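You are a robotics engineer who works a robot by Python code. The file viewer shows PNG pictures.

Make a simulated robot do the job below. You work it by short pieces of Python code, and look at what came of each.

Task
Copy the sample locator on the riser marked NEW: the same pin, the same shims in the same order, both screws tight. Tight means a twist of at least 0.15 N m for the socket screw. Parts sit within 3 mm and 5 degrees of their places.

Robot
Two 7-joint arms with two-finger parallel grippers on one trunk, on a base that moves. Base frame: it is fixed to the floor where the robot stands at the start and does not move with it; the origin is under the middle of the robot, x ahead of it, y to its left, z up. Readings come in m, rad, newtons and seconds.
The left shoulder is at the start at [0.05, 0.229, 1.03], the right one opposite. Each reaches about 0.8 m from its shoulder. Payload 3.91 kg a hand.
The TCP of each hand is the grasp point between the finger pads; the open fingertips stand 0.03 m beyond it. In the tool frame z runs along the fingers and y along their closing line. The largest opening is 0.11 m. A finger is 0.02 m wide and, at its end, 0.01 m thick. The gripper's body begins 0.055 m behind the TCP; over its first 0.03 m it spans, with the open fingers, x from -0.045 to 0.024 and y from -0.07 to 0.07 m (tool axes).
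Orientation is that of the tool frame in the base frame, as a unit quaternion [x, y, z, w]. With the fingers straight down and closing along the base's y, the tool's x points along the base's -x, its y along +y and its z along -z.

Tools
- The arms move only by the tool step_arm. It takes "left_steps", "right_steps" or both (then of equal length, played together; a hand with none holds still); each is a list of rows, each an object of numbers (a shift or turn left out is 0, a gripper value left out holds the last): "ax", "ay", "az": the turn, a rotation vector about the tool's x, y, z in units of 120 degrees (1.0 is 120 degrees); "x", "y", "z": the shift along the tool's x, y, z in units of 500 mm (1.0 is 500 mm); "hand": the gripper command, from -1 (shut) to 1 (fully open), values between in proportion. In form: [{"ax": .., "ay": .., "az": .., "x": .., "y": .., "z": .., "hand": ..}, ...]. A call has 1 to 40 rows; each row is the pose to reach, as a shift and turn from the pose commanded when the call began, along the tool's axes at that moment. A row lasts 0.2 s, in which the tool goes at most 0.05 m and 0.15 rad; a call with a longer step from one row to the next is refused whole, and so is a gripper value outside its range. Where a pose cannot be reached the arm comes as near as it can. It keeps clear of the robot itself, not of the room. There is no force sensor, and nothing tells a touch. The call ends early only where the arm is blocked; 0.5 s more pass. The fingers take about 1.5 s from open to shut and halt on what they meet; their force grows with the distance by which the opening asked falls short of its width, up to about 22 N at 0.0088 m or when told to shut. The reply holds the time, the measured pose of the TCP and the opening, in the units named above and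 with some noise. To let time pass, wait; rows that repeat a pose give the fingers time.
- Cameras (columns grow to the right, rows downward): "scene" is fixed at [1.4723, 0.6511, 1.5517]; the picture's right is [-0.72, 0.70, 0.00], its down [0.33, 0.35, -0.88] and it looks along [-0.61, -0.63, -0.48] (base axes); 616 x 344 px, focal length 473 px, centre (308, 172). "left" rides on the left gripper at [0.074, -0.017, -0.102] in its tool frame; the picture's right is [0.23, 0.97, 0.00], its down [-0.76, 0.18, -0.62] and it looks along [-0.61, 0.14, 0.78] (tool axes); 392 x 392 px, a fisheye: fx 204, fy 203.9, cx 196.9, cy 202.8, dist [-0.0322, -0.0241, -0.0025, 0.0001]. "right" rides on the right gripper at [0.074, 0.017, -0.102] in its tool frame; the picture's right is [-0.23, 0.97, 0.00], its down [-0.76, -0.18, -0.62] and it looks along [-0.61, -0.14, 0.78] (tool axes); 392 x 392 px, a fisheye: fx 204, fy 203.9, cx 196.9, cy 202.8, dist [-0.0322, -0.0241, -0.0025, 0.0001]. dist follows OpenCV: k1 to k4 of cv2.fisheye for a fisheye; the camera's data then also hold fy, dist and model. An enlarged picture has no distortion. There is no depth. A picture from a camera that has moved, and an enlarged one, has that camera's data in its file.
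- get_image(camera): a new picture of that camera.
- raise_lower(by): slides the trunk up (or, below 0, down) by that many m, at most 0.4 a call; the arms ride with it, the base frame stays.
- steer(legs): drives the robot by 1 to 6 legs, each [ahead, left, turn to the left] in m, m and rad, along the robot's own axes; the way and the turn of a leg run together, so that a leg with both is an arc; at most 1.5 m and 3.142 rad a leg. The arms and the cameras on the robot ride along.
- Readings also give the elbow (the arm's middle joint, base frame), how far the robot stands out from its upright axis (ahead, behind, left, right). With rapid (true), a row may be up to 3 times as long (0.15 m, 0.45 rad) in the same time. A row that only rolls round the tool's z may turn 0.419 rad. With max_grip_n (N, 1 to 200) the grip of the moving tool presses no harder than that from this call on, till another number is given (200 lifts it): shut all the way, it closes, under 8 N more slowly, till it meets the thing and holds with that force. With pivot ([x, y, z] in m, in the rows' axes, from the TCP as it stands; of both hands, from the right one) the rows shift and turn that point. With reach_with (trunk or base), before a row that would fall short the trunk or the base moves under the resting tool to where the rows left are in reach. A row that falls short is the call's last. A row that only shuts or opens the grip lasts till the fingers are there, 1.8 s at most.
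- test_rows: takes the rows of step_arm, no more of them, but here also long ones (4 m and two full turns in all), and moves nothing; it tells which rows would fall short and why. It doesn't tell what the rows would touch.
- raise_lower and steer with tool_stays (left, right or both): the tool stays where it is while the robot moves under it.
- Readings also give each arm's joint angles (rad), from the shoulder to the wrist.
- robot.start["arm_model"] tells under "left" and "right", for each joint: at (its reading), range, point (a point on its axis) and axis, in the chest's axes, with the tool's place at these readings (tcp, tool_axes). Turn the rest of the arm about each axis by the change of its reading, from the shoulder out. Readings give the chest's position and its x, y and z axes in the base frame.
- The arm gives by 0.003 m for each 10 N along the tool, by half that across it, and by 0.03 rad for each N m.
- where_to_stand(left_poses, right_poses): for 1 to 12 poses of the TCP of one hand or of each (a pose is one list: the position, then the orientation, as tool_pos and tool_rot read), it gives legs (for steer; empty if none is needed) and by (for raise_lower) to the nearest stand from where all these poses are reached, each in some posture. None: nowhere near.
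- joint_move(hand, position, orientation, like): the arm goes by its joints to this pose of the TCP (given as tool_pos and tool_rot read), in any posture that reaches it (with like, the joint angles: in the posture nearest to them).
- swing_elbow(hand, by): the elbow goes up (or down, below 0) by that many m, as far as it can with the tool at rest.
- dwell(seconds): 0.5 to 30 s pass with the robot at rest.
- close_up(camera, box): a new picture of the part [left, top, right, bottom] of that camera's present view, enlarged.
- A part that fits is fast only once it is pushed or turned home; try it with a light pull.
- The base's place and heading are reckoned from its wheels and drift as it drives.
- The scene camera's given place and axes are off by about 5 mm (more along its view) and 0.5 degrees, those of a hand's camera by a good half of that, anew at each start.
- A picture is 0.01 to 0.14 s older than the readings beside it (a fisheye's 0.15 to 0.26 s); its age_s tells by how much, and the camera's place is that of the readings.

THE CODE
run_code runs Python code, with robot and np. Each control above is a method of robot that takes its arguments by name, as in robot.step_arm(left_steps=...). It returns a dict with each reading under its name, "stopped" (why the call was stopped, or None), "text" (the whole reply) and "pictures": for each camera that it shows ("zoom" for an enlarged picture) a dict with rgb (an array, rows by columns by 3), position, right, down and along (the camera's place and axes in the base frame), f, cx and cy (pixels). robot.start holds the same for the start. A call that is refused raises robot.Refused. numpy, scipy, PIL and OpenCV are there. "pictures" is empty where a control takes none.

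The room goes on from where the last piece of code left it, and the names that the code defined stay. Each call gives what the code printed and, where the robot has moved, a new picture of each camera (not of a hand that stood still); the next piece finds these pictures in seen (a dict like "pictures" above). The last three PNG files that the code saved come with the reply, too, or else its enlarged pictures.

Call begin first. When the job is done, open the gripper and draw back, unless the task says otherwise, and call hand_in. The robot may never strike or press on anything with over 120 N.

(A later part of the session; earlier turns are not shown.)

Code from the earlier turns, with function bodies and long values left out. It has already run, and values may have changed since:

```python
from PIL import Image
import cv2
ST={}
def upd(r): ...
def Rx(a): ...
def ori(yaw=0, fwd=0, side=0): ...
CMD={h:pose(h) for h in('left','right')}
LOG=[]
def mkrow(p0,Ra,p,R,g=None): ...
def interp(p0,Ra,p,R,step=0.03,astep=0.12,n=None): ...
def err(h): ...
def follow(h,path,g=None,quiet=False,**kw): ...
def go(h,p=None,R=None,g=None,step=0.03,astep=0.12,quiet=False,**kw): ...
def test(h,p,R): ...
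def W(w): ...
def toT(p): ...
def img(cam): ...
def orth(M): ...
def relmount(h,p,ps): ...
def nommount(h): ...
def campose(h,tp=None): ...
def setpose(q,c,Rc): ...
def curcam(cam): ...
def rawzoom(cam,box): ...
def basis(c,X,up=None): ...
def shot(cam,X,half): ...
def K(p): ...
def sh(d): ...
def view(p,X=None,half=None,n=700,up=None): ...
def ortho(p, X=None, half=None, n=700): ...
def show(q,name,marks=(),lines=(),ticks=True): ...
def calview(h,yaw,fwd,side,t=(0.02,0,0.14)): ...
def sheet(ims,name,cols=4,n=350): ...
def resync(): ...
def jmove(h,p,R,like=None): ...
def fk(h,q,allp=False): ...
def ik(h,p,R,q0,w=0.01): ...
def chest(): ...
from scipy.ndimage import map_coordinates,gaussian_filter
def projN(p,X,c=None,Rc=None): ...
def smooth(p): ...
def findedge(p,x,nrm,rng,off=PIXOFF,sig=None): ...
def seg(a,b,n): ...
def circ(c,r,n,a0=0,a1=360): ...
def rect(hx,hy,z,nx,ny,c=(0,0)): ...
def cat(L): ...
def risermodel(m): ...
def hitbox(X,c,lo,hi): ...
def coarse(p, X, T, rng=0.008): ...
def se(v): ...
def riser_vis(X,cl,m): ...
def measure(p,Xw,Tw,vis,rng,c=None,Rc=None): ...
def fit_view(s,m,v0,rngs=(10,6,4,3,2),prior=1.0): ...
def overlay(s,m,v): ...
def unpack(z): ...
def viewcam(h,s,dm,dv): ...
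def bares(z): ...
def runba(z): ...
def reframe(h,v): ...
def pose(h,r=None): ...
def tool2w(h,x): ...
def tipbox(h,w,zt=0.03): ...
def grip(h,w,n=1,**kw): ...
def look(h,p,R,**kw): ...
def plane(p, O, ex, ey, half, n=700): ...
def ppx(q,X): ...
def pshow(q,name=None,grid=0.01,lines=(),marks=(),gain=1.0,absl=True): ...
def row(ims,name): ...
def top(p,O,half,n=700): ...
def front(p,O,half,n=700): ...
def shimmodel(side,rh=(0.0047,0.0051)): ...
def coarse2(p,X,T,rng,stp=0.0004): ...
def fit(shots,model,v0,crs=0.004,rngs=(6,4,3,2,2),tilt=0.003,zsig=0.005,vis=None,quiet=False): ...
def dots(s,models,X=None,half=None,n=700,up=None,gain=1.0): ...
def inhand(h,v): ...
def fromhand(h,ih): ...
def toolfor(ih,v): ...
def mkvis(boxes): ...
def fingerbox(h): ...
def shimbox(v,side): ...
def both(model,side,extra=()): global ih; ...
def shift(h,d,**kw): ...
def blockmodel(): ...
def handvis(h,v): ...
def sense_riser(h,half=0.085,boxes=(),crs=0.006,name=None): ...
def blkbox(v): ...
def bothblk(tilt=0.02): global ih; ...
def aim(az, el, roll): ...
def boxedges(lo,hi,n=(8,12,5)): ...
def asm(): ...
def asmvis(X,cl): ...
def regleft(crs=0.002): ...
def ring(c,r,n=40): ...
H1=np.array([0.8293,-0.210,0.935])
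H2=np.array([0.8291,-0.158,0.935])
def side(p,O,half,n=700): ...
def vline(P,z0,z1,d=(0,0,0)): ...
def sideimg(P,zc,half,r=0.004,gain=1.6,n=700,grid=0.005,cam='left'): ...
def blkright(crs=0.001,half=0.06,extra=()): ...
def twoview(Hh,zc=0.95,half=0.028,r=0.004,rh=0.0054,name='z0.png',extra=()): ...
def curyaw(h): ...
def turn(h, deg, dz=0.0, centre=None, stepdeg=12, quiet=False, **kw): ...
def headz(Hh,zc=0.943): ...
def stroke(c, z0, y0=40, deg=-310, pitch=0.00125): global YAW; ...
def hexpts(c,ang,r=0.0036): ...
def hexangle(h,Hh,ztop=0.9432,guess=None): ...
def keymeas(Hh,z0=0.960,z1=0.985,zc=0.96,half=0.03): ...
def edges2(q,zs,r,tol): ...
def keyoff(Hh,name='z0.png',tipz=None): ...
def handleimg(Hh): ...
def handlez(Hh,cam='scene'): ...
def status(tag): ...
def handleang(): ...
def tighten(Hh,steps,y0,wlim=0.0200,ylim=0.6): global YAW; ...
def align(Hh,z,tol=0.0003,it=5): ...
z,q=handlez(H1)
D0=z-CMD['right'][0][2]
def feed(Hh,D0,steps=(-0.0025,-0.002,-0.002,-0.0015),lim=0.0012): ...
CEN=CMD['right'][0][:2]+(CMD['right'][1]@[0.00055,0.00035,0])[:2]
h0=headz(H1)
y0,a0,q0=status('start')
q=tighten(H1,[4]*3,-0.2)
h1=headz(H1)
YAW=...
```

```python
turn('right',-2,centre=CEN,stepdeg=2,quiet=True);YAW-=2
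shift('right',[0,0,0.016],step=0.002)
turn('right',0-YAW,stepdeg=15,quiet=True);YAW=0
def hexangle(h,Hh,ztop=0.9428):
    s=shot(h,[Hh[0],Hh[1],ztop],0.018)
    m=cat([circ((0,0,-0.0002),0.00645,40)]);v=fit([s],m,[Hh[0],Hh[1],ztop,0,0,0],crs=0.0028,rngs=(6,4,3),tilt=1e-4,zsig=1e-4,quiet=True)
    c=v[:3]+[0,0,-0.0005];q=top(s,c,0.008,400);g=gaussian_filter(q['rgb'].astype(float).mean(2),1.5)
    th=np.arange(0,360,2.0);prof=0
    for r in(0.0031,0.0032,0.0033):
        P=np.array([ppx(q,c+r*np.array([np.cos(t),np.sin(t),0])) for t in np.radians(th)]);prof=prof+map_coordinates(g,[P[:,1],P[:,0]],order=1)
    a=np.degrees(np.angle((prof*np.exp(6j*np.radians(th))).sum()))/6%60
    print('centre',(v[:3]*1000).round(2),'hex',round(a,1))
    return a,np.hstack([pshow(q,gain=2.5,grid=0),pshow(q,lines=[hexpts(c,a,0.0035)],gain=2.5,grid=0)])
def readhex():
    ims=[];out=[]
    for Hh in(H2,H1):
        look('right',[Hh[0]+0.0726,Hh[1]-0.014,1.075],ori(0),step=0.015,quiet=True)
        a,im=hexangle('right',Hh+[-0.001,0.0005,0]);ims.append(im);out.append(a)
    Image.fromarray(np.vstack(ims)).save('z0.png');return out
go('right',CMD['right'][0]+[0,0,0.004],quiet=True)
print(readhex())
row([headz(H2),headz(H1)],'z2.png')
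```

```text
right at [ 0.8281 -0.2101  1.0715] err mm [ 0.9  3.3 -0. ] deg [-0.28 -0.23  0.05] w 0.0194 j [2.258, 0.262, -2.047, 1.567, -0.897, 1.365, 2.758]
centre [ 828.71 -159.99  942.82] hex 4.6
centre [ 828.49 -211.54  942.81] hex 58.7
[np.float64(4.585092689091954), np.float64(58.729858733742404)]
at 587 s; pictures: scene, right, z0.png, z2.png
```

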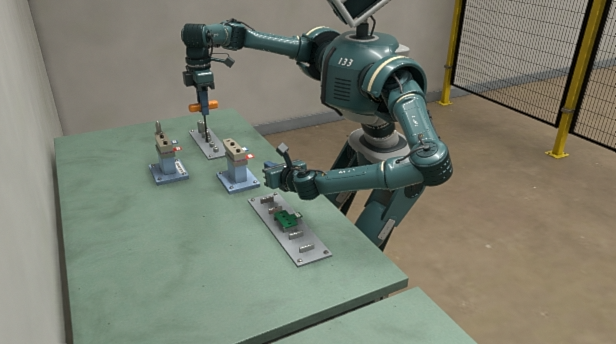

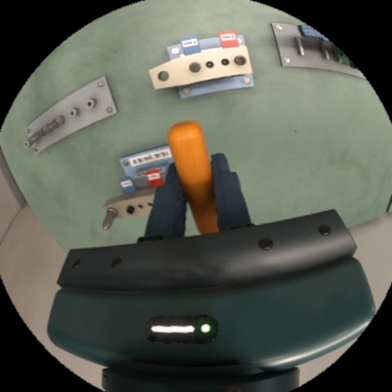

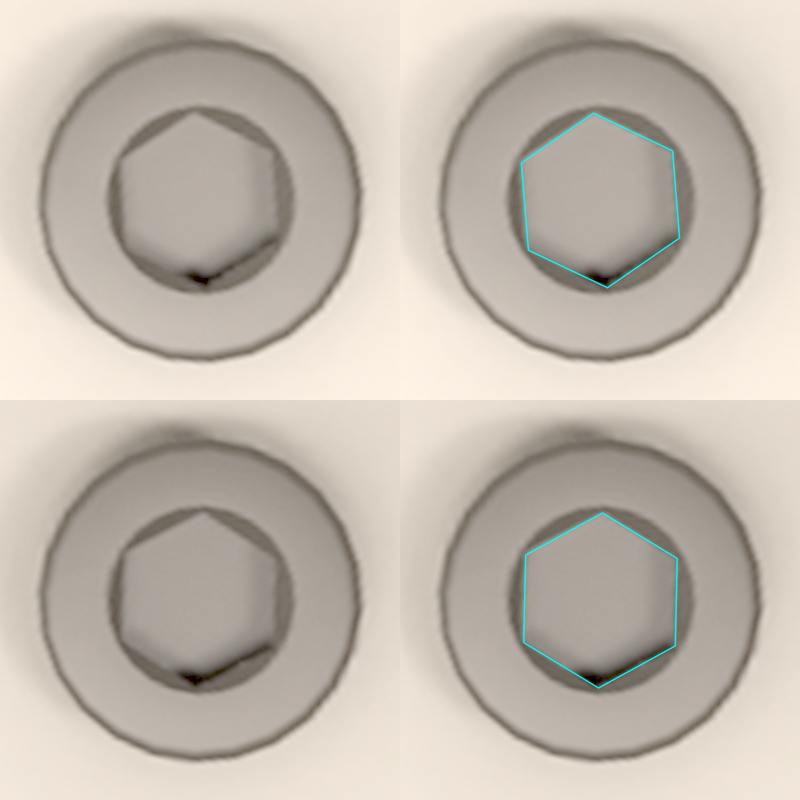

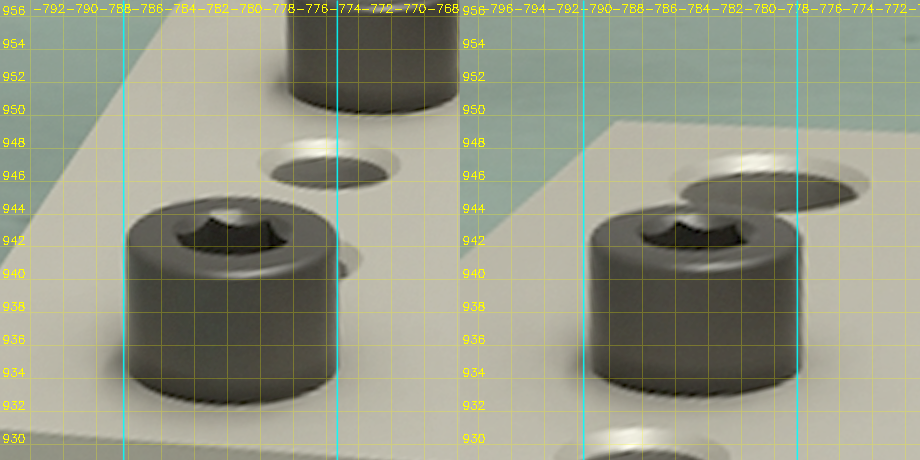

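```python
def engage(Hh,c,yaw):
    global YAW,CEN
    go('right',[c[0],c[1],1.078],step=0.015,quiet=True)
    turn('right',yaw-YAW,stepdeg=12,quiet=True);YAW=yaw
    look('right',[c[0],c[1],1.0645],ori(yaw),step=0.003,quiet=True)
    for i in range(4):
        d=keyoff(Hh)
        if np.abs(d).max()<0.0006: break
        assert np.abs(d).max()<0.004
        p=CMD['right'][0].copy();p[:2]-=0.75*d
        go('right',[p[0],p[1],1.0675],step=0.003,quiet=True);go('right',[p[0],p[1],1.0645],step=0.001,quiet=True);upd(robot.dwell(seconds=0.5))
    z,q=handlez(Hh);D0=z-CMD['right'][0][2]
    lag=feed(Hh,D0,steps=(-0.0025,-0.002,-0.002,-0.0015,-0.001));keyoff(Hh,'z1.png')
    CEN=CMD['right'][0][:2]+(CMD['right'][1]@[0.00055,0.00035,0])[:2]
    return CMD['right'][0][2]+lag
print('depth marker',engage(H2,(0.8284,-0.1590),33))
```

```text
left key 0.24 (sd 0.06, w 6.61) head 0.17 (sd 0.09, w 12.87)
scene key 0.48 (sd 0.05, w 6.17) head 0.21 (sd 0.05, w 12.81)
key - head (u,v) mm [-0.16  0.4 ]
cmd 1.0620 held up by -0.01 mm
cmd 1.0600 held up by -0.53 mm
cmd 1.0580 held up by 0.23 mm
cmd 1.0565 held up by 0.11 mm
cmd 1.0555 held up by 0.95 mm
left key 0.01 (sd 0.03, w 6.58) head 0.04 (sd 0.10, w 12.86)
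scene key 0.27 (sd 0.05, w 6.18) head 0.21 (sd 0.03, w 12.83)
key - head (u,v) mm [-0.01  0.17]
depth marker 1.0564529177526643
at 598 s; pictures: scene, right, z0.png, z1.png
```

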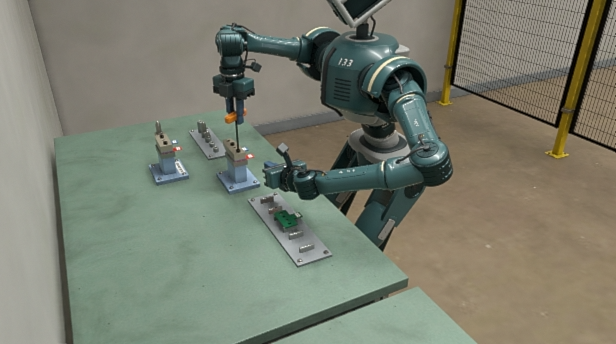

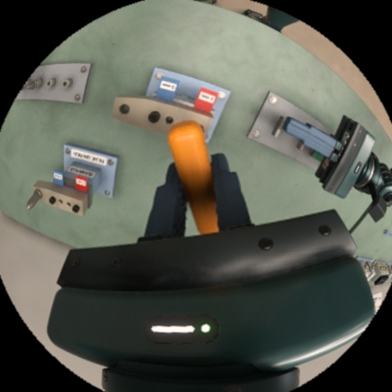

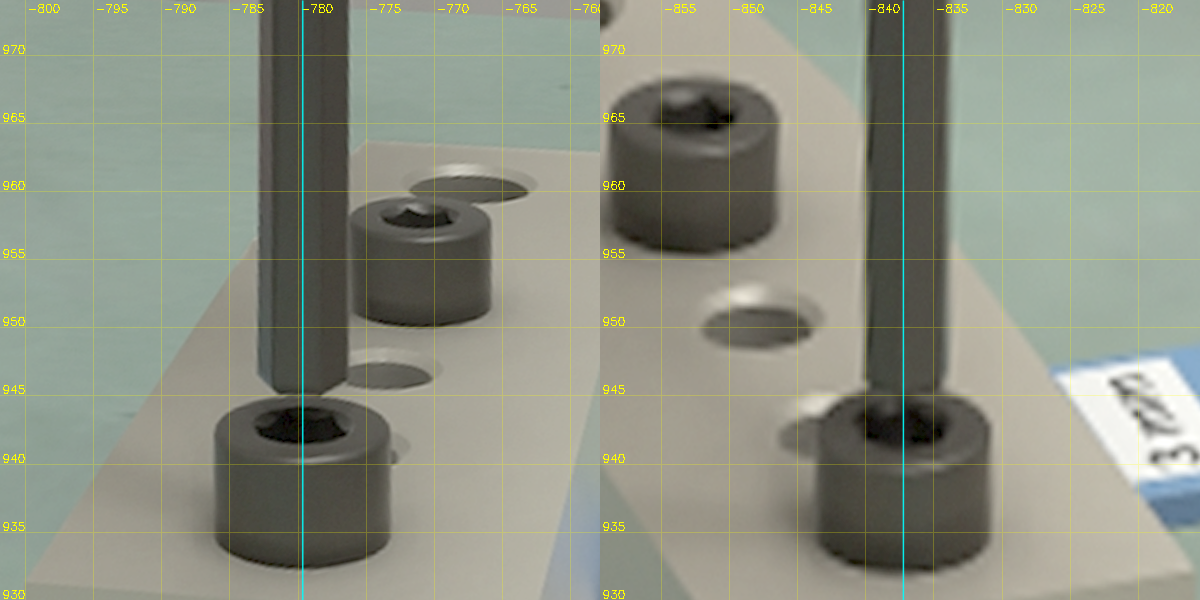

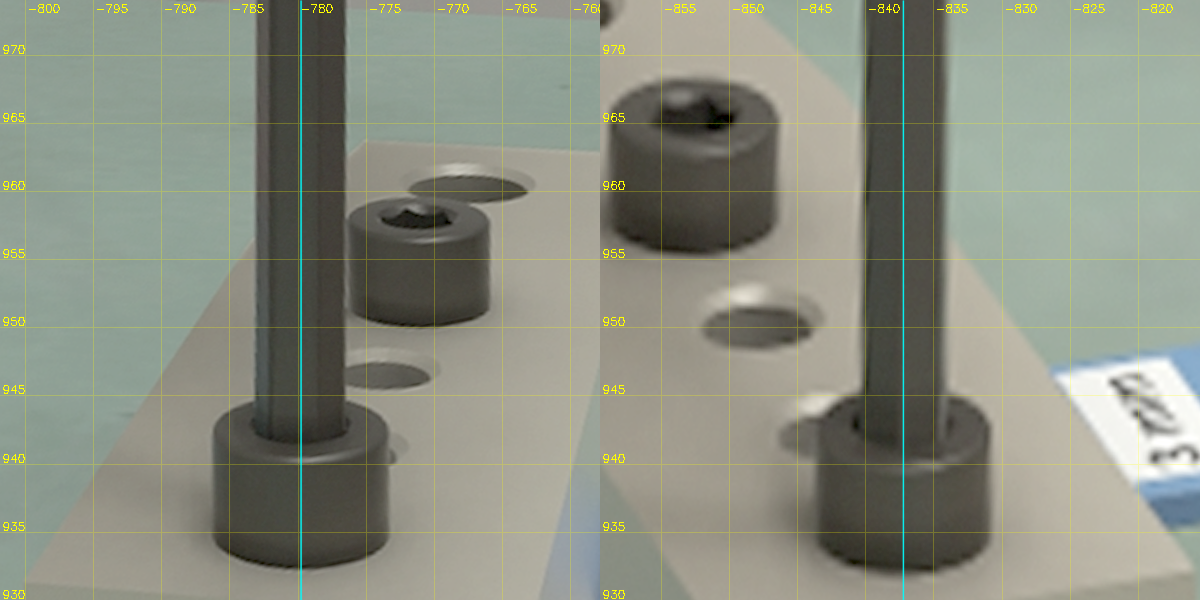

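```python
def tighten(Hh,steps,y0,wlim=0.0199,ylim=0.6,elim=2.5):
    global YAW
    for dg in steps:
        turn('right',-dg,centre=CEN,stepdeg=3,quiet=True);YAW-=dg
        y,a,q=status('')
        if abs(y-y0)>ylim or ST['right_grip_width']>wlim or err('right')[1][2]>elim: break
    return q
h0=headz(H2);y0,a0,q0=status('start')
q=tighten(H2,[6]*25,y0)
row([q0['rgb'],q['rgb']],'z0.png');row([h0,headz(H2)],'z1.png')
```

```text
start yaw 33 w 0.0194 handle y -0.09 ang -0.88 err [1.3 3.5 0.7] [ 0.23 -0.2  -0.27] j7 -2.419
 yaw 27 w 0.0194 handle y -0.08 ang -0.76 err [1.2 3.5 0.6] [ 0.01 -0.3   0.3 ] j7 -2.321
 yaw 21 w 0.0194 handle y -0.15 ang -0.70 err [1.2 3.6 0.6] [ 0.03 -0.41  0.56] j7 -2.22
 yaw 15 w 0.0194 handle y -0.14 ang -0.65 err [1.2 3.6 0.6] [ 0.09 -0.26  0.6 ] j7 -2.117
 yaw 9 w 0.0194 handle y -0.12 ang -0.73 err [1.3 3.5 0.6] [ 0.08 -0.27  0.63] j7 -2.014
 yaw 3 w 0.0194 handle y -0.13 ang -0.64 err [1.4 3.5 0.6] [ 0.18 -0.25  0.41] j7 -1.909
 yaw -3 w 0.0194 handle y -0.12 ang -0.58 err [1.5 3.6 0.6] [ 0.26 -0.02  0.74] j7 -1.81
 yaw -9 w 0.0194 handle y -0.17 ang -0.65 err [1.8 3.9 1. ] [ 0.28 -0.26  0.33] j7 -1.702
 yaw -15 w 0.0194 handle y -0.18 ang -0.59 err [1.9 4.1 1. ] [ 0.03 -0.16  0.66] j7 -1.604
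 yaw -21 w 0.0194 handle y -0.24 ang -0.76 err [2.  4.2 1. ] [ 0.14 -0.16  0.43] j7 -1.496
 yaw -27 w 0.0194 handle y -0.24 ang -0.75 err [2.  4.1 1. ] [ 0.12 -0.28  0.92] j7 -1.4
 yaw -33 w 0.0194 handle y -0.28 ang -0.72 err [2.1 4.  1. ] [ 0.21 -0.42  0.6 ] j7 -1.29
 yaw -39 w 0.0194 handle y -0.29 ang -0.69 err [2.1 4.  1. ] [ 0.01 -0.16  0.6 ] j7 -1.189
 yaw -45 w 0.0194 handle y -0.32 ang -0.73 err [2. 4. 1.] [ 0.   -0.15  0.8 ] j7 -1.087
 yaw -51 w 0.0194 handle y -0.32 ang -0.58 err [2.1 4.1 1. ] [-0.   -0.15  0.88] j7 -0.986
 yaw -57 w 0.0194 handle y -0.36 ang -0.54 err [2. 4. 1.] [ 0.1  -0.19  1.03] j7 -0.883
 yaw -63 w 0.0194 handle y -0.37 ang -0.42 err [2. 4. 1.] [ 0.09 -0.19  0.82] j7 -0.777
 yaw -69 w 0.0211 handle y -1.63 ang -3.89 err [4.  4.9 1.5] [ 0.03 -0.04  1.47] j7 -0.682
at 610 s; pictures: scene, right, z0.png, z1.png
```

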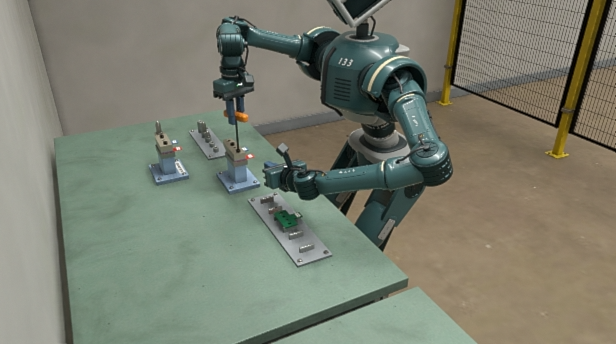

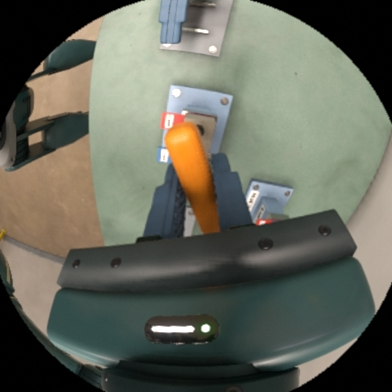

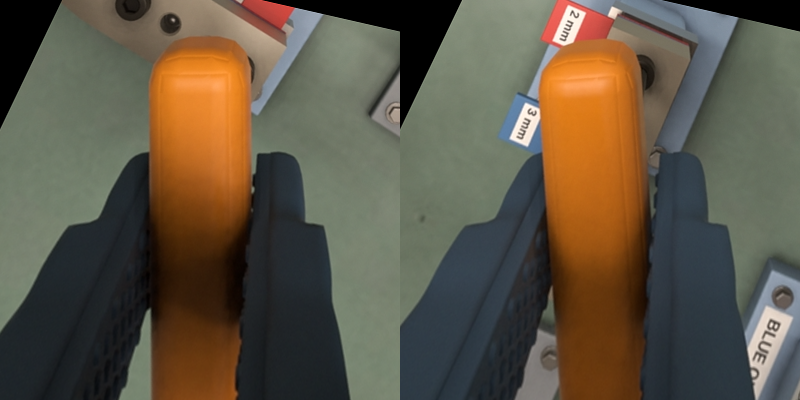

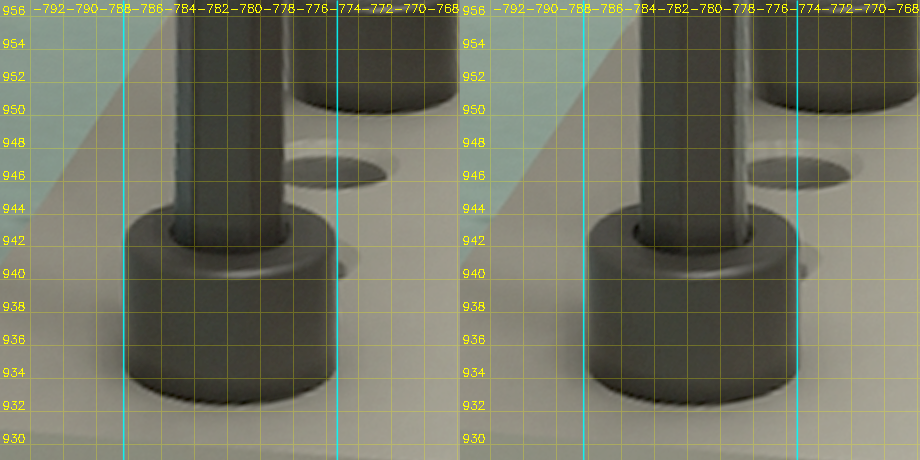

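```python
upd(robot.dwell(seconds=1.0));status('held')
for i in range(4):
    turn('right',2,centre=CEN,stepdeg=2,quiet=True);YAW+=2;status('ease')
shift('right',[0,0,0.02],step=0.002)
print('depth marker',engage(H1,(0.8282,-0.2108),28.5))
```

```text
held yaw -69 w 0.0211 handle y -2.14 ang -4.86 err [4.  4.9 1.5] [ 0.08 -0.2   1.3 ] j7 -0.681
ease yaw -67 w 0.0205 handle y -2.14 ang -4.87 err [3.8 4.9 1.5] [ 0.04 -0.3   0.27] j7 -0.696
ease yaw -65 w 0.0204 handle y -1.94 ang -4.18 err [3.8 4.6 1.5] [-0.37 -0.37  0.23] j7 -0.73
ease yaw -63 w 0.0196 handle y -0.52 ang -0.94 err [1.9 4.  0.1] [ 0.05 -0.3   0.02] j7 -0.766
ease yaw -61 w 0.0196 handle y -0.51 ang -0.81 err [1.8 3.9 0.1] [ 0.01 -0.4  -0.36] j7 -0.791
right at [ 0.8277 -0.1597  1.0755] err mm [2.5 2.6 1.2] deg [-0.12 -0.11 -0.03] w 0.0195 j [1.901, 0.192, -1.559, 1.442, -1.26, 1.686, -0.812]
left key 1.33 (sd 0.03, w 6.57) head 0.35 (sd 0.01, w 12.87)
scene key 1.09 (sd 0.06, w 6.39) head 0.45 (sd 0.02, w 12.86)
key - head (u,v) mm [-0.88 -0.67]
left key 0.52 (sd 0.02, w 6.60) head 0.34 (sd 0.01, w 12.87)
scene key 0.79 (sd 0.05, w 6.38) head 0.45 (sd 0.02, w 12.87)
key - head (u,v) mm [-0.25  0.35]
cmd 1.0620 held up by -0.16 mm
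cmd 1.0600 held up by -0.68 mm
cmd 1.0580 held up by -0.02 mm
cmd 1.0565 held up by 0.05 mm
cmd 1.0555 held up by 0.50 mm
left key 0.16 (sd 0.03, w 6.55) head 0.27 (sd 0.01, w 12.88)
scene key 0.43 (sd 0.05, w 6.38) head 0.44 (sd 0.02, w 12.92)
key - head (u,v) mm [0.08 0.21]
depth marker 1.0560022540740377
at 629 s; pictures: scene, right, z0.png, z1.png
```

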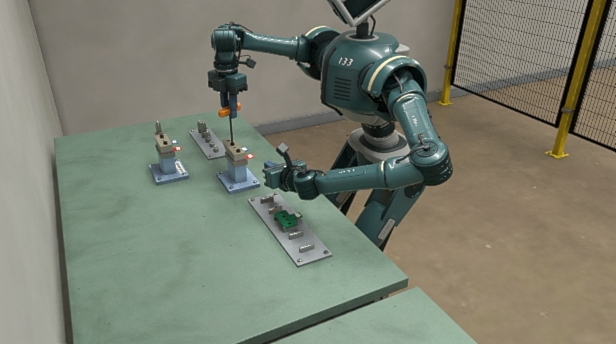

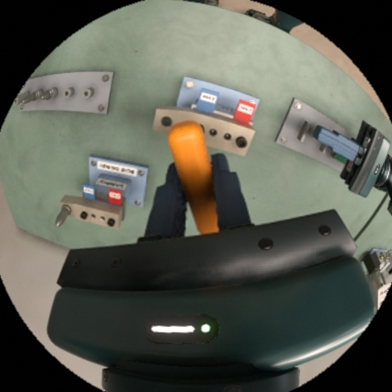

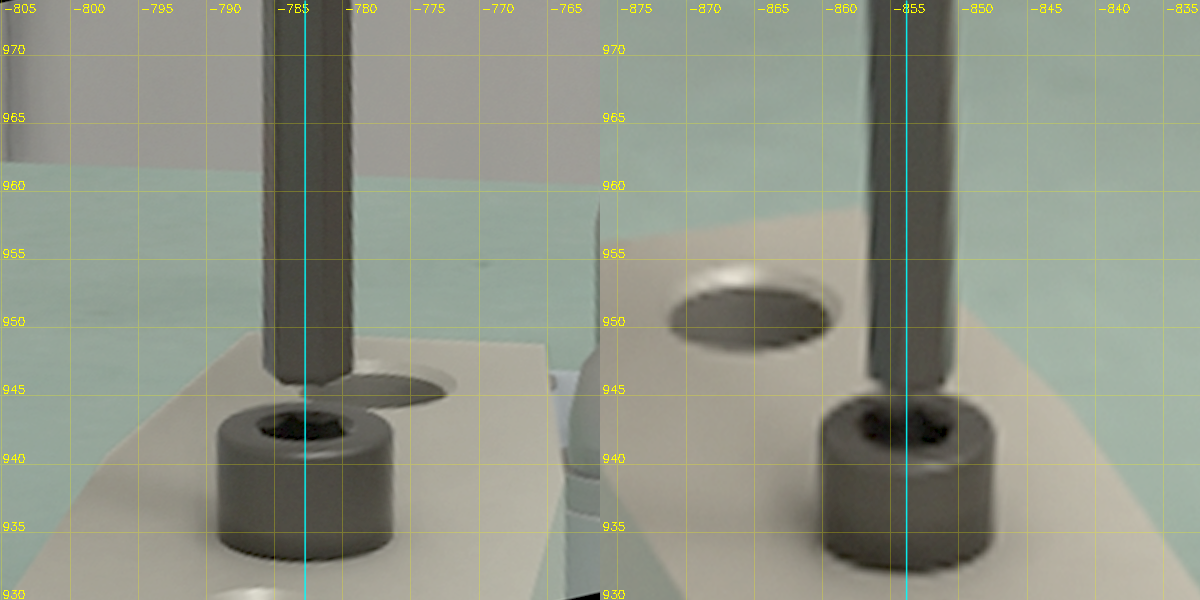

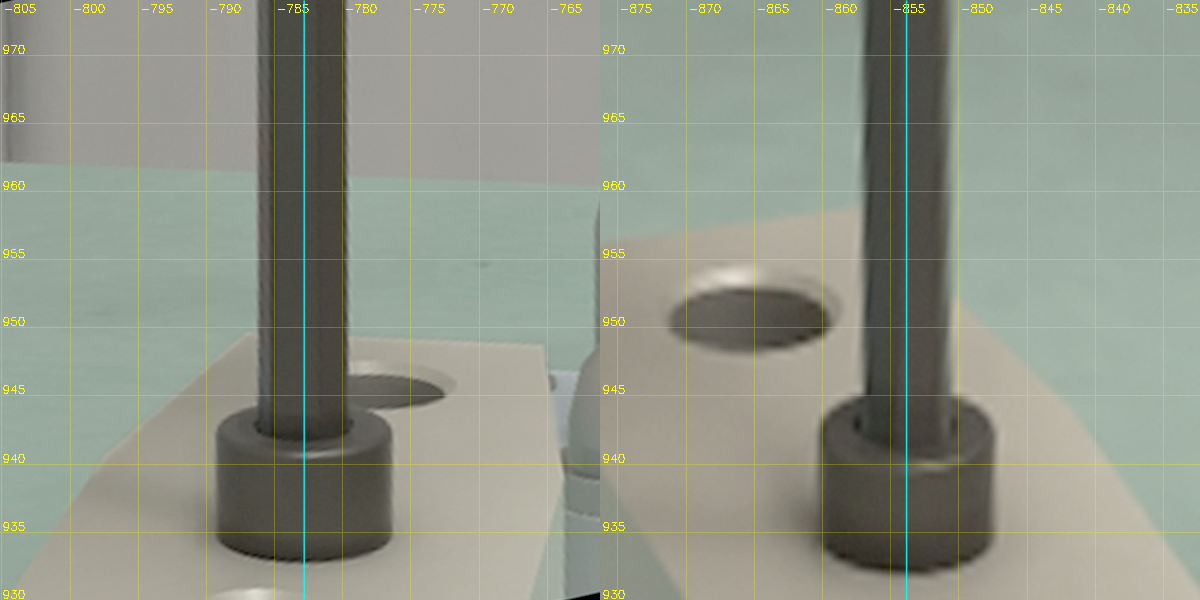

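```python
h0=headz(H1);y0,a0,q0=status('start')
q=tighten(H1,[5]*36,y0,wlim=0.0203,ylim=0.9)
row([q0['rgb'],q['rgb']],'z0.png');row([h0,headz(H1)],'z1.png')
```

```text
start yaw 28.5 w 0.0195 handle y -0.12 ang -0.94 err [1.1 3.8 0.7] [-0.09 -0.34 -0.28] j7 -2.37
 yaw 23.5 w 0.0195 handle y -0.13 ang -0.95 err [1.5 1.9 0.8] [ 0.03 -0.04 -0.11] j7 -2.29
 yaw 18.5 w 0.0195 handle y -0.13 ang -0.82 err [1.4 2.  0.8] [ 0.07 -0.15  0.07] j7 -2.206
 yaw 13.5 w 0.0195 handle y -0.23 ang -0.89 err [1.  2.1 0.8] [ 0.17 -0.12  0.15] j7 -2.119
 yaw 8.5 w 0.0195 handle y -0.27 ang -0.75 err [0.9 2.2 0.8] [ 0.06 -0.15  0.22] j7 -2.03
 yaw 3.5 w 0.0195 handle y -0.30 ang -0.80 err [1.2 2.3 0.8] [-0.08 -0.06  0.04] j7 -1.948
 yaw -1.5 w 0.0195 handle y -0.34 ang -0.92 err [1.1 2.3 0.7] [-0.08 -0.06  0.18] j7 -1.862
 yaw -6.5 w 0.0195 handle y -0.37 ang -1.00 err [1.1 2.3 0.7] [ 0.04 -0.16  0.06] j7 -1.773
 yaw -11.5 w 0.0195 handle y -0.41 ang -1.19 err [1.1 2.3 0.8] [ 0.03 -0.04  0.11] j7 -1.689
 yaw -16.5 w 0.0195 handle y -0.48 ang -1.42 err [1.2 2.3 0.8] [ 0.15 -0.04  0.13] j7 -1.602
 yaw -21.5 w 0.0195 handle y -0.54 ang -1.57 err [1.2 2.3 0.8] [ 0.15 -0.05  0.21] j7 -1.518
 yaw -26.5 w 0.0195 handle y -0.59 ang -1.75 err [1.3 2.3 0.8] [ 0.15 -0.05  0.31] j7 -1.433
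 yaw -31.5 w 0.0195 handle y -0.60 ang -1.56 err [ 2.8  3.9 -0. ] [ 0.15 -0.06  0.23] j7 -1.344
 yaw -36.5 w 0.0196 handle y -0.66 ang -1.74 err [ 2.9  3.9 -0. ] [0.05 0.07 0.05] j7 -1.257
 yaw -41.5 w 0.0197 handle y -0.82 ang -1.92 err [ 3.1  3.9 -0. ] [0.06 0.07 0.13] j7 -1.171
 yaw -46.5 w 0.0198 handle y -0.96 ang -2.17 err [ 3.   3.9 -0. ] [ 0.03 -0.04  0.3 ] j7 -1.089
 yaw -51.5 w 0.0201 handle y -1.15 ang -2.57 err [ 3.1  3.8 -0. ] [0.07 0.07 0.4 ] j7 -1.004
at 639 s; pictures: scene, right, z0.png, z1.png
```

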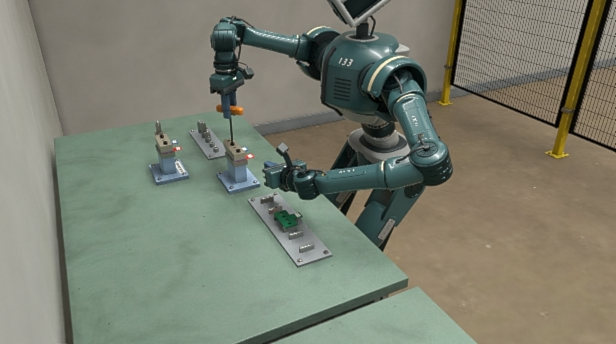

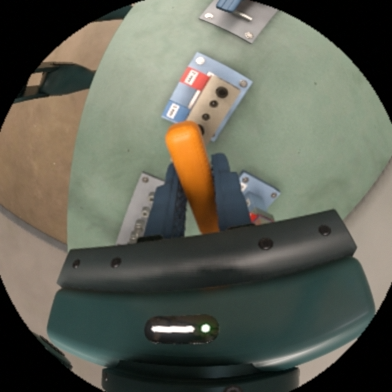

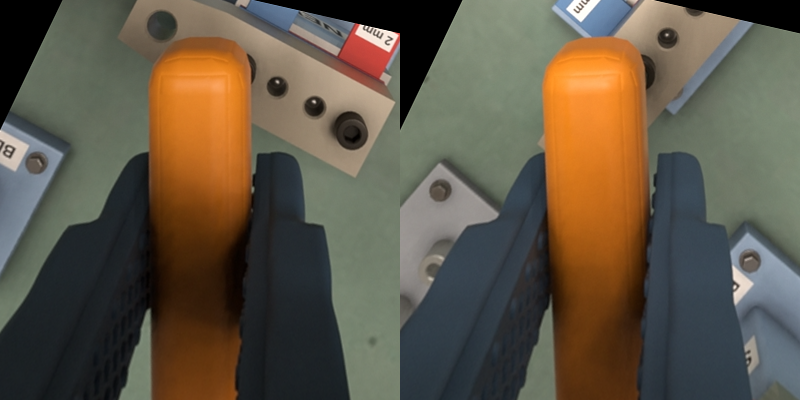

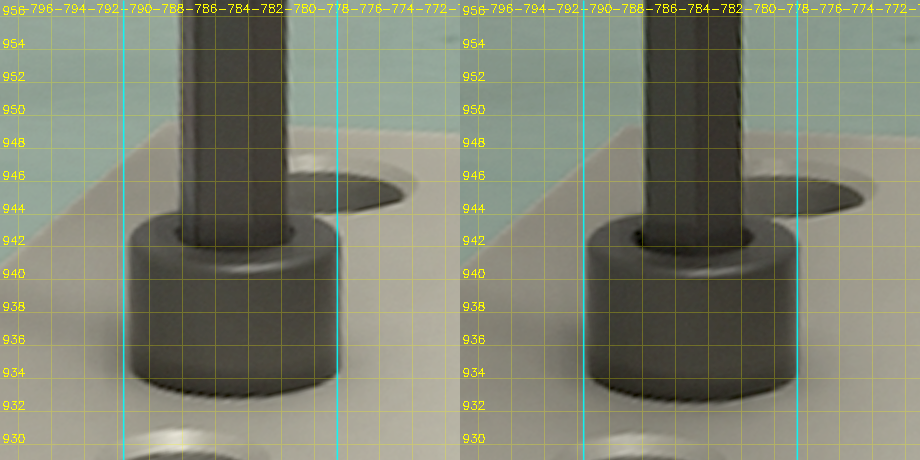

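```python
q=tighten(H1,[4]*30,y0,wlim=0.0222,ylim=3.5,elim=1.3)
upd(robot.dwell(seconds=1.0));status('held')
row([q0['rgb'],q['rgb']],'z0.png');row([h0,headz(H1)],'z1.png')
```

```text
yaw -55.5 w 0.0203 handle y -1.39 ang -3.11 err [ 3.2  4.  -0.1] [ 0.03 -0.04  0.27] j7 -0.934
 yaw -59.5 w 0.0204 handle y -1.53 ang -3.35 err [ 3.3  4.  -0.1] [-0.12 -0.11  0.19] j7 -0.862
 yaw -63.5 w 0.0206 handle y -1.79 ang -4.04 err [ 3.3  4.1 -0.1] [-0.22 -0.06  0.19] j7 -0.792
 yaw -67.5 w 0.0209 handle y -2.20 ang -4.96 err [ 3.2  4.  -0.2] [-0.22 -0.05  0.13] j7 -0.723
 yaw -71.5 w 0.0213 handle y -2.56 ang -5.75 err [ 3.2  4.1 -0.2] [-0.22 -0.04  0.07] j7 -0.654
 yaw -75.5 w 0.0224 handle y -2.97 ang -6.62 err [ 3.1  4.3 -0.2] [ 0.02 -0.3   0.51] j7 -0.59
held yaw -75.5 w 0.0227 handle y -3.83 ang -8.68 err [ 3.1  4.3 -0.2] [ 0.22 -0.41  0.18] j7 -0.585
at 645 s; pictures: scene, right, z0.png, z1.png
```

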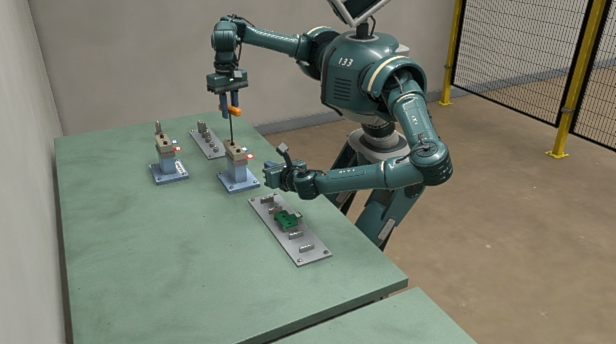

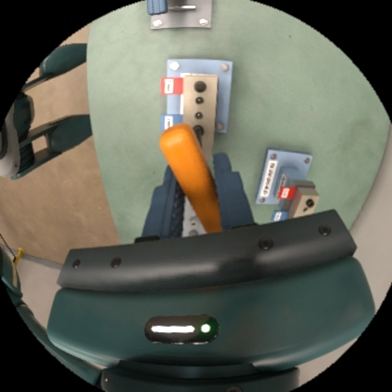

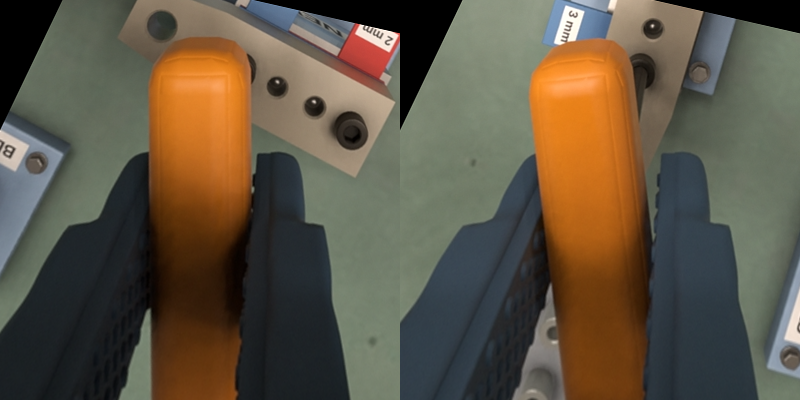

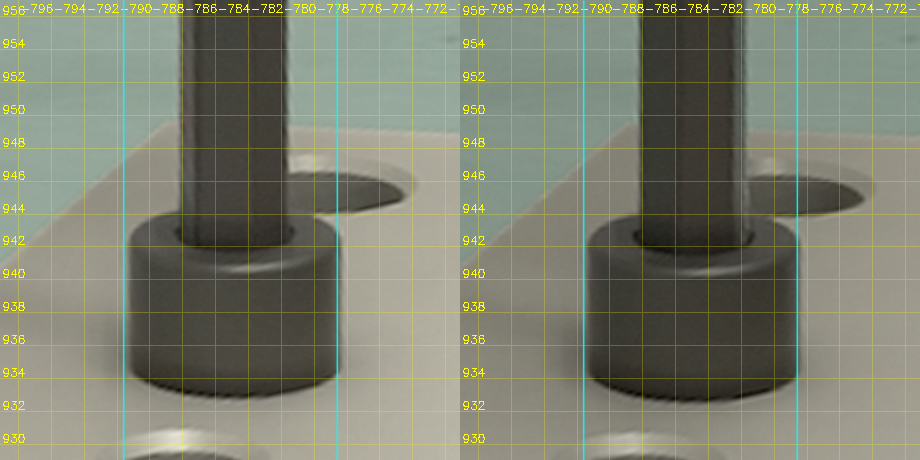

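```python
for i in range(8):
    turn('right',2,centre=CEN,stepdeg=2,quiet=True);YAW+=2;y,a,q=status('ease')
    if ST['right_grip_width']<0.0197 and abs(y)<0.7: break
shift('right',[0,0,0.02],step=0.002);status('free')
turn('right',0-YAW,stepdeg=15,quiet=True);YAW=0
print(readhex())
row([headz(H2),headz(H1)],'z2.png')
```

```text
ease yaw -73.5 w 0.0222 handle y -3.78 ang -8.61 err [2.8 4.8 1. ] [-0.12 -0.09 -0.85] j7 -0.606
ease yaw -71.5 w 0.0215 handle y -3.53 ang -7.80 err [2.4 5.  1. ] [-0.12 -0.09 -0.5 ] j7 -0.641
ease yaw -69.5 w 0.0208 handle y -2.69 ang -6.05 err [2.7 4.7 0.9] [-0.02  0.11 -0.63] j7 -0.675
ease yaw -67.5 w 0.0199 handle y -1.90 ang -4.22 err [2.6 4.6 0.9] [-0.07  0.01 -0.68] j7 -0.709
ease yaw -65.5 w 0.0195 handle y -1.10 ang -2.14 err [2.5 4.6 1. ] [-0.07  0.01 -0.65] j7 -0.744
ease yaw -63.5 w 0.0194 handle y -0.47 ang -0.70 err [2.6 4.6 0.9] [-0.07  0.   -0.06] j7 -0.789
right at [ 0.8281 -0.2109  1.0755] err mm [2.9 3.1 0.4] deg [-0.03  0.11 -0.06] w 0.0194 j [1.876, 0.346, -1.531, 1.559, -1.281, 1.716, -0.799]
free yaw -63.5 w 0.0194 handle y -0.44 ang -0.60 err [2.9 3.1 0.5] [-0.07  0.   -0.06] j7 -0.799
centre [ 827.58 -159.27  942.83] hex 38.3
centre [ 826.83 -211.52  942.82] hex 33.7
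[np.float64(38.33070293610952), np.float64(33.727447769321074)]
at 656 s; pictures: scene, right, z0.png, z2.png
```

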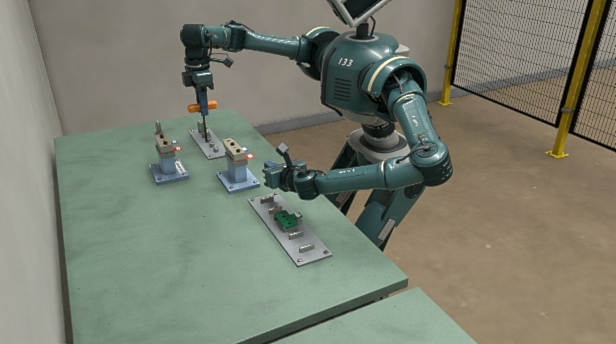

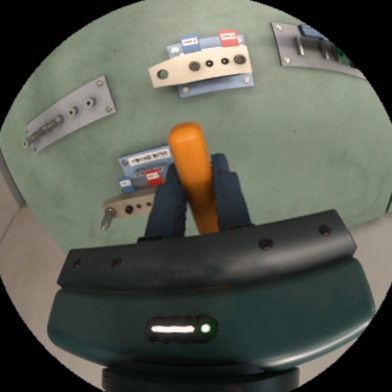

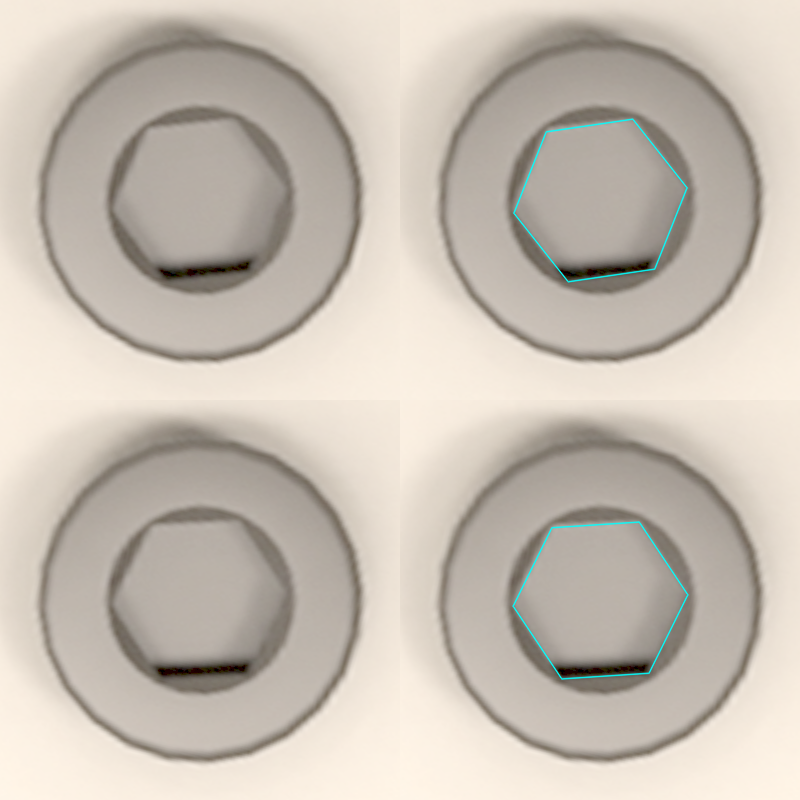

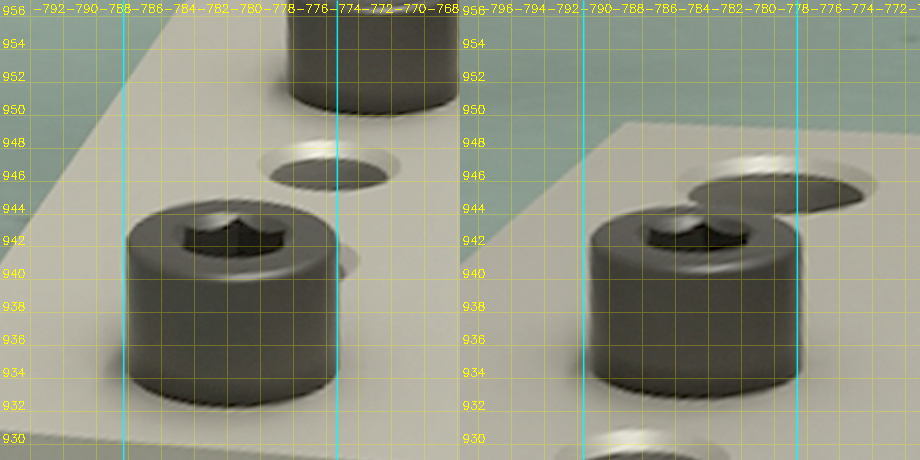

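```python
grip('right',0.0,max_grip_n=200)
dm_=engage(H2,(0.8280,-0.1590),7);print('depth marker',dm_)
assert dm_<1.0578
h0=headz(H2);y0,a0,q0=status('start')
q=tighten(H2,[3]*25,y0,wlim=0.0218,ylim=3.0,elim=1.8)
upd(robot.dwell(seconds=1.0));status('held')
row([h0,headz(H2)],'z1.png')
```

```text
right width 0.0194
left key -0.08 (sd 0.04, w 5.98) head 0.18 (sd 0.08, w 12.85)
scene key 0.15 (sd 0.03, w 6.67) head 0.22 (sd 0.04, w 12.87)
key - head (u,v) mm [0.19 0.36]
cmd 1.0620 held up by 0.05 mm
cmd 1.0600 held up by 0.55 mm
cmd 1.0580 held up by 0.27 mm
cmd 1.0565 held up by 0.48 mm
cmd 1.0555 held up by 0.70 mm
left key -0.29 (sd 0.04, w 5.99) head 0.12 (sd 0.06, w 12.84)
scene key 0.03 (sd 0.04, w 6.69) head 0.21 (sd 0.04, w 12.88)
key - head (u,v) mm [0.33 0.42]
depth marker 1.056198167962905
start yaw 7 w 0.0194 handle y -0.22 ang -0.62 err [1.8 2.6 1. ] [ 0.26  0.   -0.01] j7 -1.97
 yaw 4 w 0.0194 handle y -0.21 ang -0.63 err [1.8 2.6 1. ] [ 0.24  0.11 -0.  ] j7 -1.918
 yaw 1 w 0.0194 handle y -0.21 ang -0.71 err [1.7 2.6 1. ] [ 0.26 -0.01 -0.11] j7 -1.864
 yaw -2 w 0.0194 handle y -0.25 ang -0.71 err [1.8 2.7 1. ] [0.24 0.1  0.32] j7 -1.817
 yaw -5 w 0.0198 handle y -0.41 ang -1.01 err [1.4 3.  1. ] [ 0.03 -0.04  0.76] j7 -1.773
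 yaw -8 w 0.0208 handle y -0.64 ang -1.70 err [1.6 3.  0.9] [ 0.04 -0.16  0.84] j7 -1.724
 yaw -11 w 0.022 handle y -2.82 ang -7.13 err [1.6 3.  0.9] [ 0.15 -0.15  0.56] j7 -1.665
held yaw -11 w 0.022 handle y -3.42 ang -8.67 err [1.6 3.  0.9] [ 0.03 -0.04 -0.14] j7 -1.653
at 671 s; pictures: scene, right, z0.png, z1.png
```

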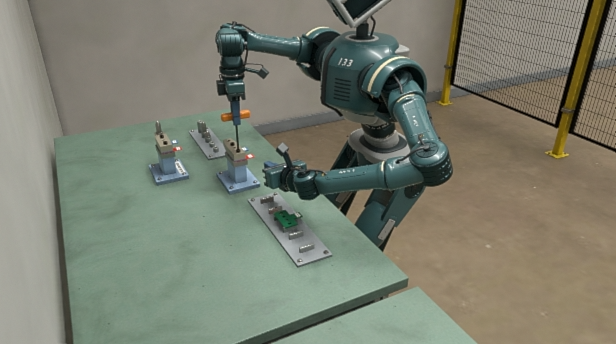

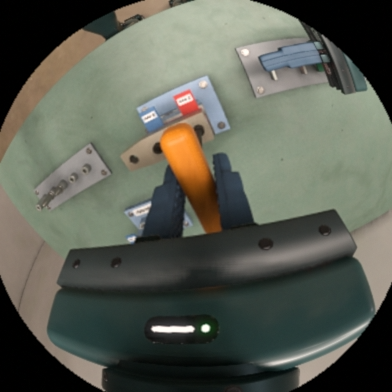

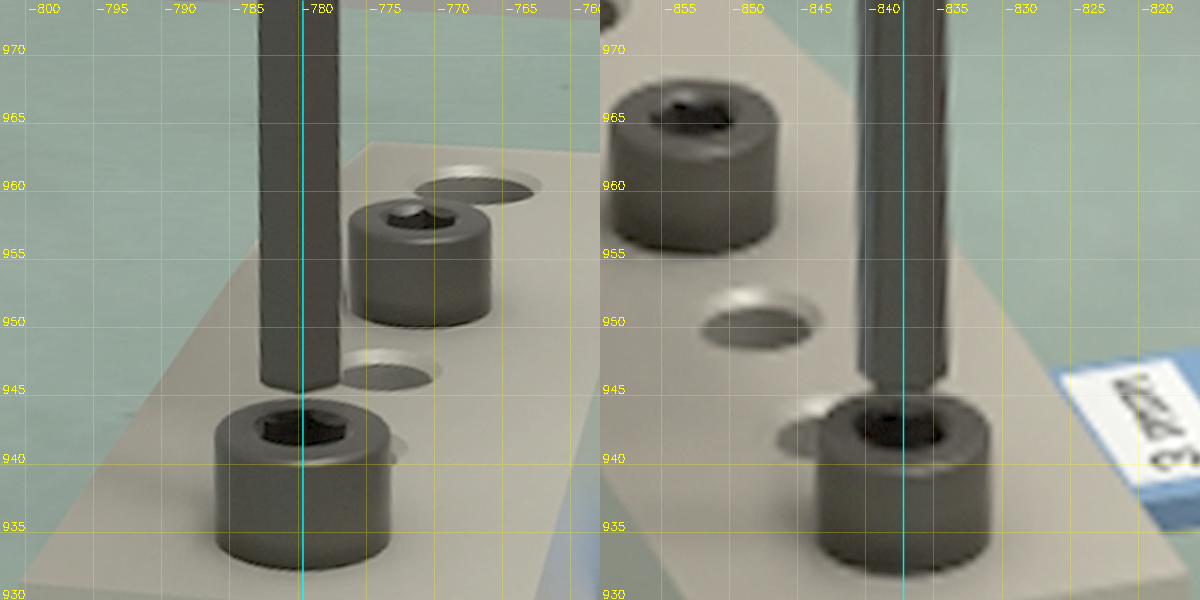

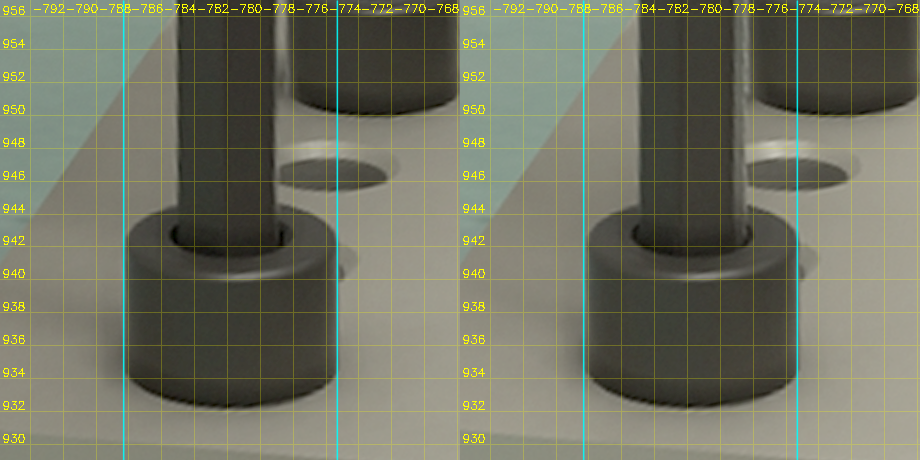

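```python
def easeout():
    global YAW
    for i in range(9):
        turn('right',2,centre=CEN,stepdeg=2,quiet=True);YAW+=2;upd(robot.dwell(seconds=0.5));y,a,q=status('ease')
        if ST['right_grip_width']<0.0197 and abs(y)<0.7: break
    shift('right',[0,0,0.02],step=0.002);status('free')
easeout()
dm_=engage(H1,(0.8281,-0.2109),3);print('depth marker',dm_)
assert dm_<1.0578
h0=headz(H1);y0,a0,q0=status('start')
q=tighten(H1,[3]*25,y0,wlim=0.0218,ylim=3.0,elim=1.8)
upd(robot.dwell(seconds=1.0));status('held')
row([h0,headz(H1)],'z1.png')
```

```text
ease yaw -9 w 0.0214 handle y -2.82 ang -7.22 err [1.6 3.  0.9] [ 0.03 -0.04 -0.39] j7 -1.684
ease yaw -7 w 0.0206 handle y -1.93 ang -4.81 err [1.6 3.  0.9] [ 0.16 -0.15 -0.27] j7 -1.723
ease yaw -5 w 0.0201 handle y -1.08 ang -2.76 err [1.5 2.9 1. ] [ 0.03 -0.04 -0.16] j7 -1.758
ease yaw -3 w 0.0195 handle y -0.43 ang -1.19 err [1.5 2.9 1. ] [ 0.05 -0.16 -0.3 ] j7 -1.789
!! clock: 677.1
left_tool_pos: [0.7365, -0.2559, 0.9314]
left_tool_rot: [-0.488, 0.593, -0.406, -0.496]
left_grip_width: 0.0
left_joint angles: [1.051, 1.201, -1.492, 1.939, -0.241, 0.684, -1.834]
left_elbow: [0.623, 0.1714, 1.0639]
right_tool_pos: [0.7494, -0.393, 1.0679]
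right_tool_rot: [0.172, 0.985, -0.001, -0.001]
right_grip_width: 0.0195
right_joint angles: [1.815, 0.187, -1.466, 1.445, -1.349, 1.747, -1.801]
right_elbow: [0.5723, -0.6303, 1.203]
right joints allow a turn about the tool's z of: [5.411, -1.222]
trunk travel left (down, up): [-0.346, 0.157]
robot x, y, heading: [0.3173, -0.2704, -0.29]
stands out: [0.496, 0.295, 0.574, 0.327]
chest position: [0.3178, -0.2724, 1.1266]
chest axes: [[0.957, -0.29, -0.0016], [0.29, 0.957, 0.0], [0.0015, -0.0005, 1.0]]
Traceback (most recent call last):
  File "code90", line 7, in easeout
    shift('right',[0,0,0.02],step=0.002);status('free')
    ~~~~~^^^^^^^^^^^^^^^^^^^^^^^^^^^^^^^
  File "code34", line 3, in shift
    r=go(h,CMD[h][0]+np.array(d,float),**kw);upd(robot.dwell(seconds=0.5));return r
  File "code9", line 36, in go
    return follow(h,interp(p0,Ra,p0 if p is None else p,Ra if R is None else R,step,astep),g,quiet,**kw)
  File "code9", line 31, in follow
    print('!!',r['text']); CMD[h]=pose(h); raise RuntimeError('move fell short '+str(e))
                                           ^^^^^^^^^^^^^^^^^^^^^^^^^^^^^^^^^^^^^^^^^^^^^
RuntimeError: move fell short (array([ 3.906 ,  3.5117, -9.0181]), array([-0.0957,  0.0577, -0.1832]))
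at 677 s; pictures: scene, right, 1281_zoom.png, 1284_zoom.png, 1287_zoom.png
```

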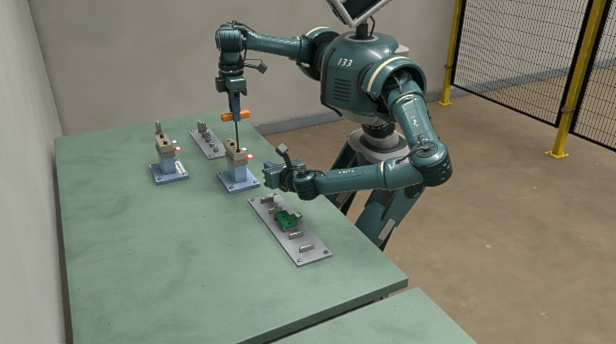

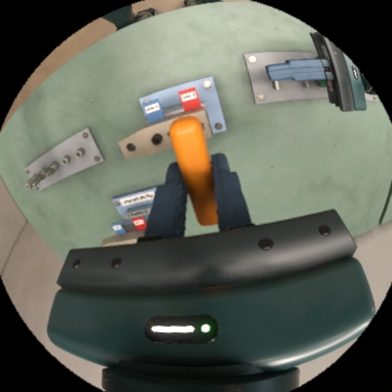

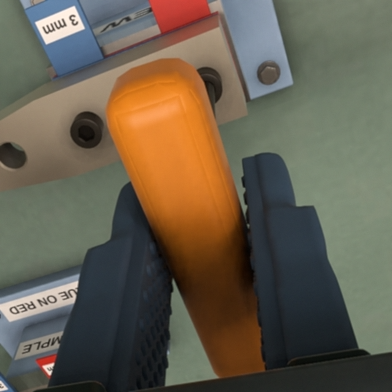

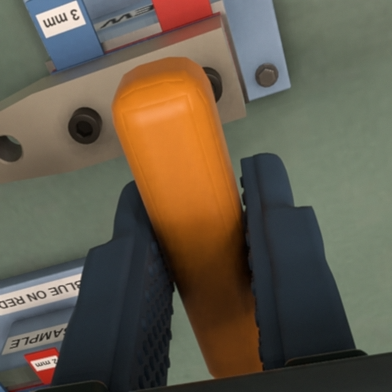

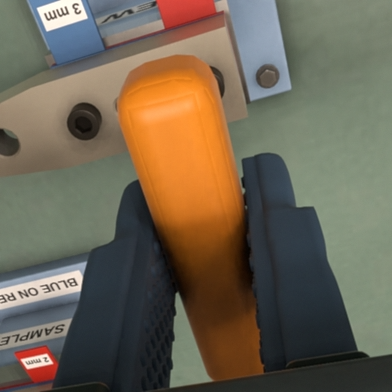

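```python
print(LOG[-1][1][0],LOG[-1][2][0],ST.get('stopped'))
CMD['right']=(LOG[-1][1][0].copy(),LOG[-1][1][1].copy())
r=upd(robot.step_arm(right_steps=[mkrow(*CMD['right'],CMD['right'][0]+[0,0,-0.003*i],CMD['right'][1]) for i in(1,2,3)]))
CMD['right']=(CMD['right'][0]+[0,0,-0.009],CMD['right'][1]);upd(robot.dwell(seconds=0.5))
print(CMD['right'][0],err('right'),ST['right_grip_width'])
z,q=handlez(H2);print('handle z',z)
row([handleimg(H2),cv2.resize(pshow(q),(700,700))],'z0.png');row([h0,headz(H2)],'z1.png')
```

```text
[ 0.8279 -0.1591  1.0755] [ 0.8318 -0.1556  1.0665] None
[ 0.8279 -0.1591  1.0665] (array([2.4204, 3.5894, 1.3808]), array([-0.0414, -0.3976, -0.0704])) 0.0192
handle z 1.0500694749162744
at 678 s; pictures: scene, z0.png, z1.png
```

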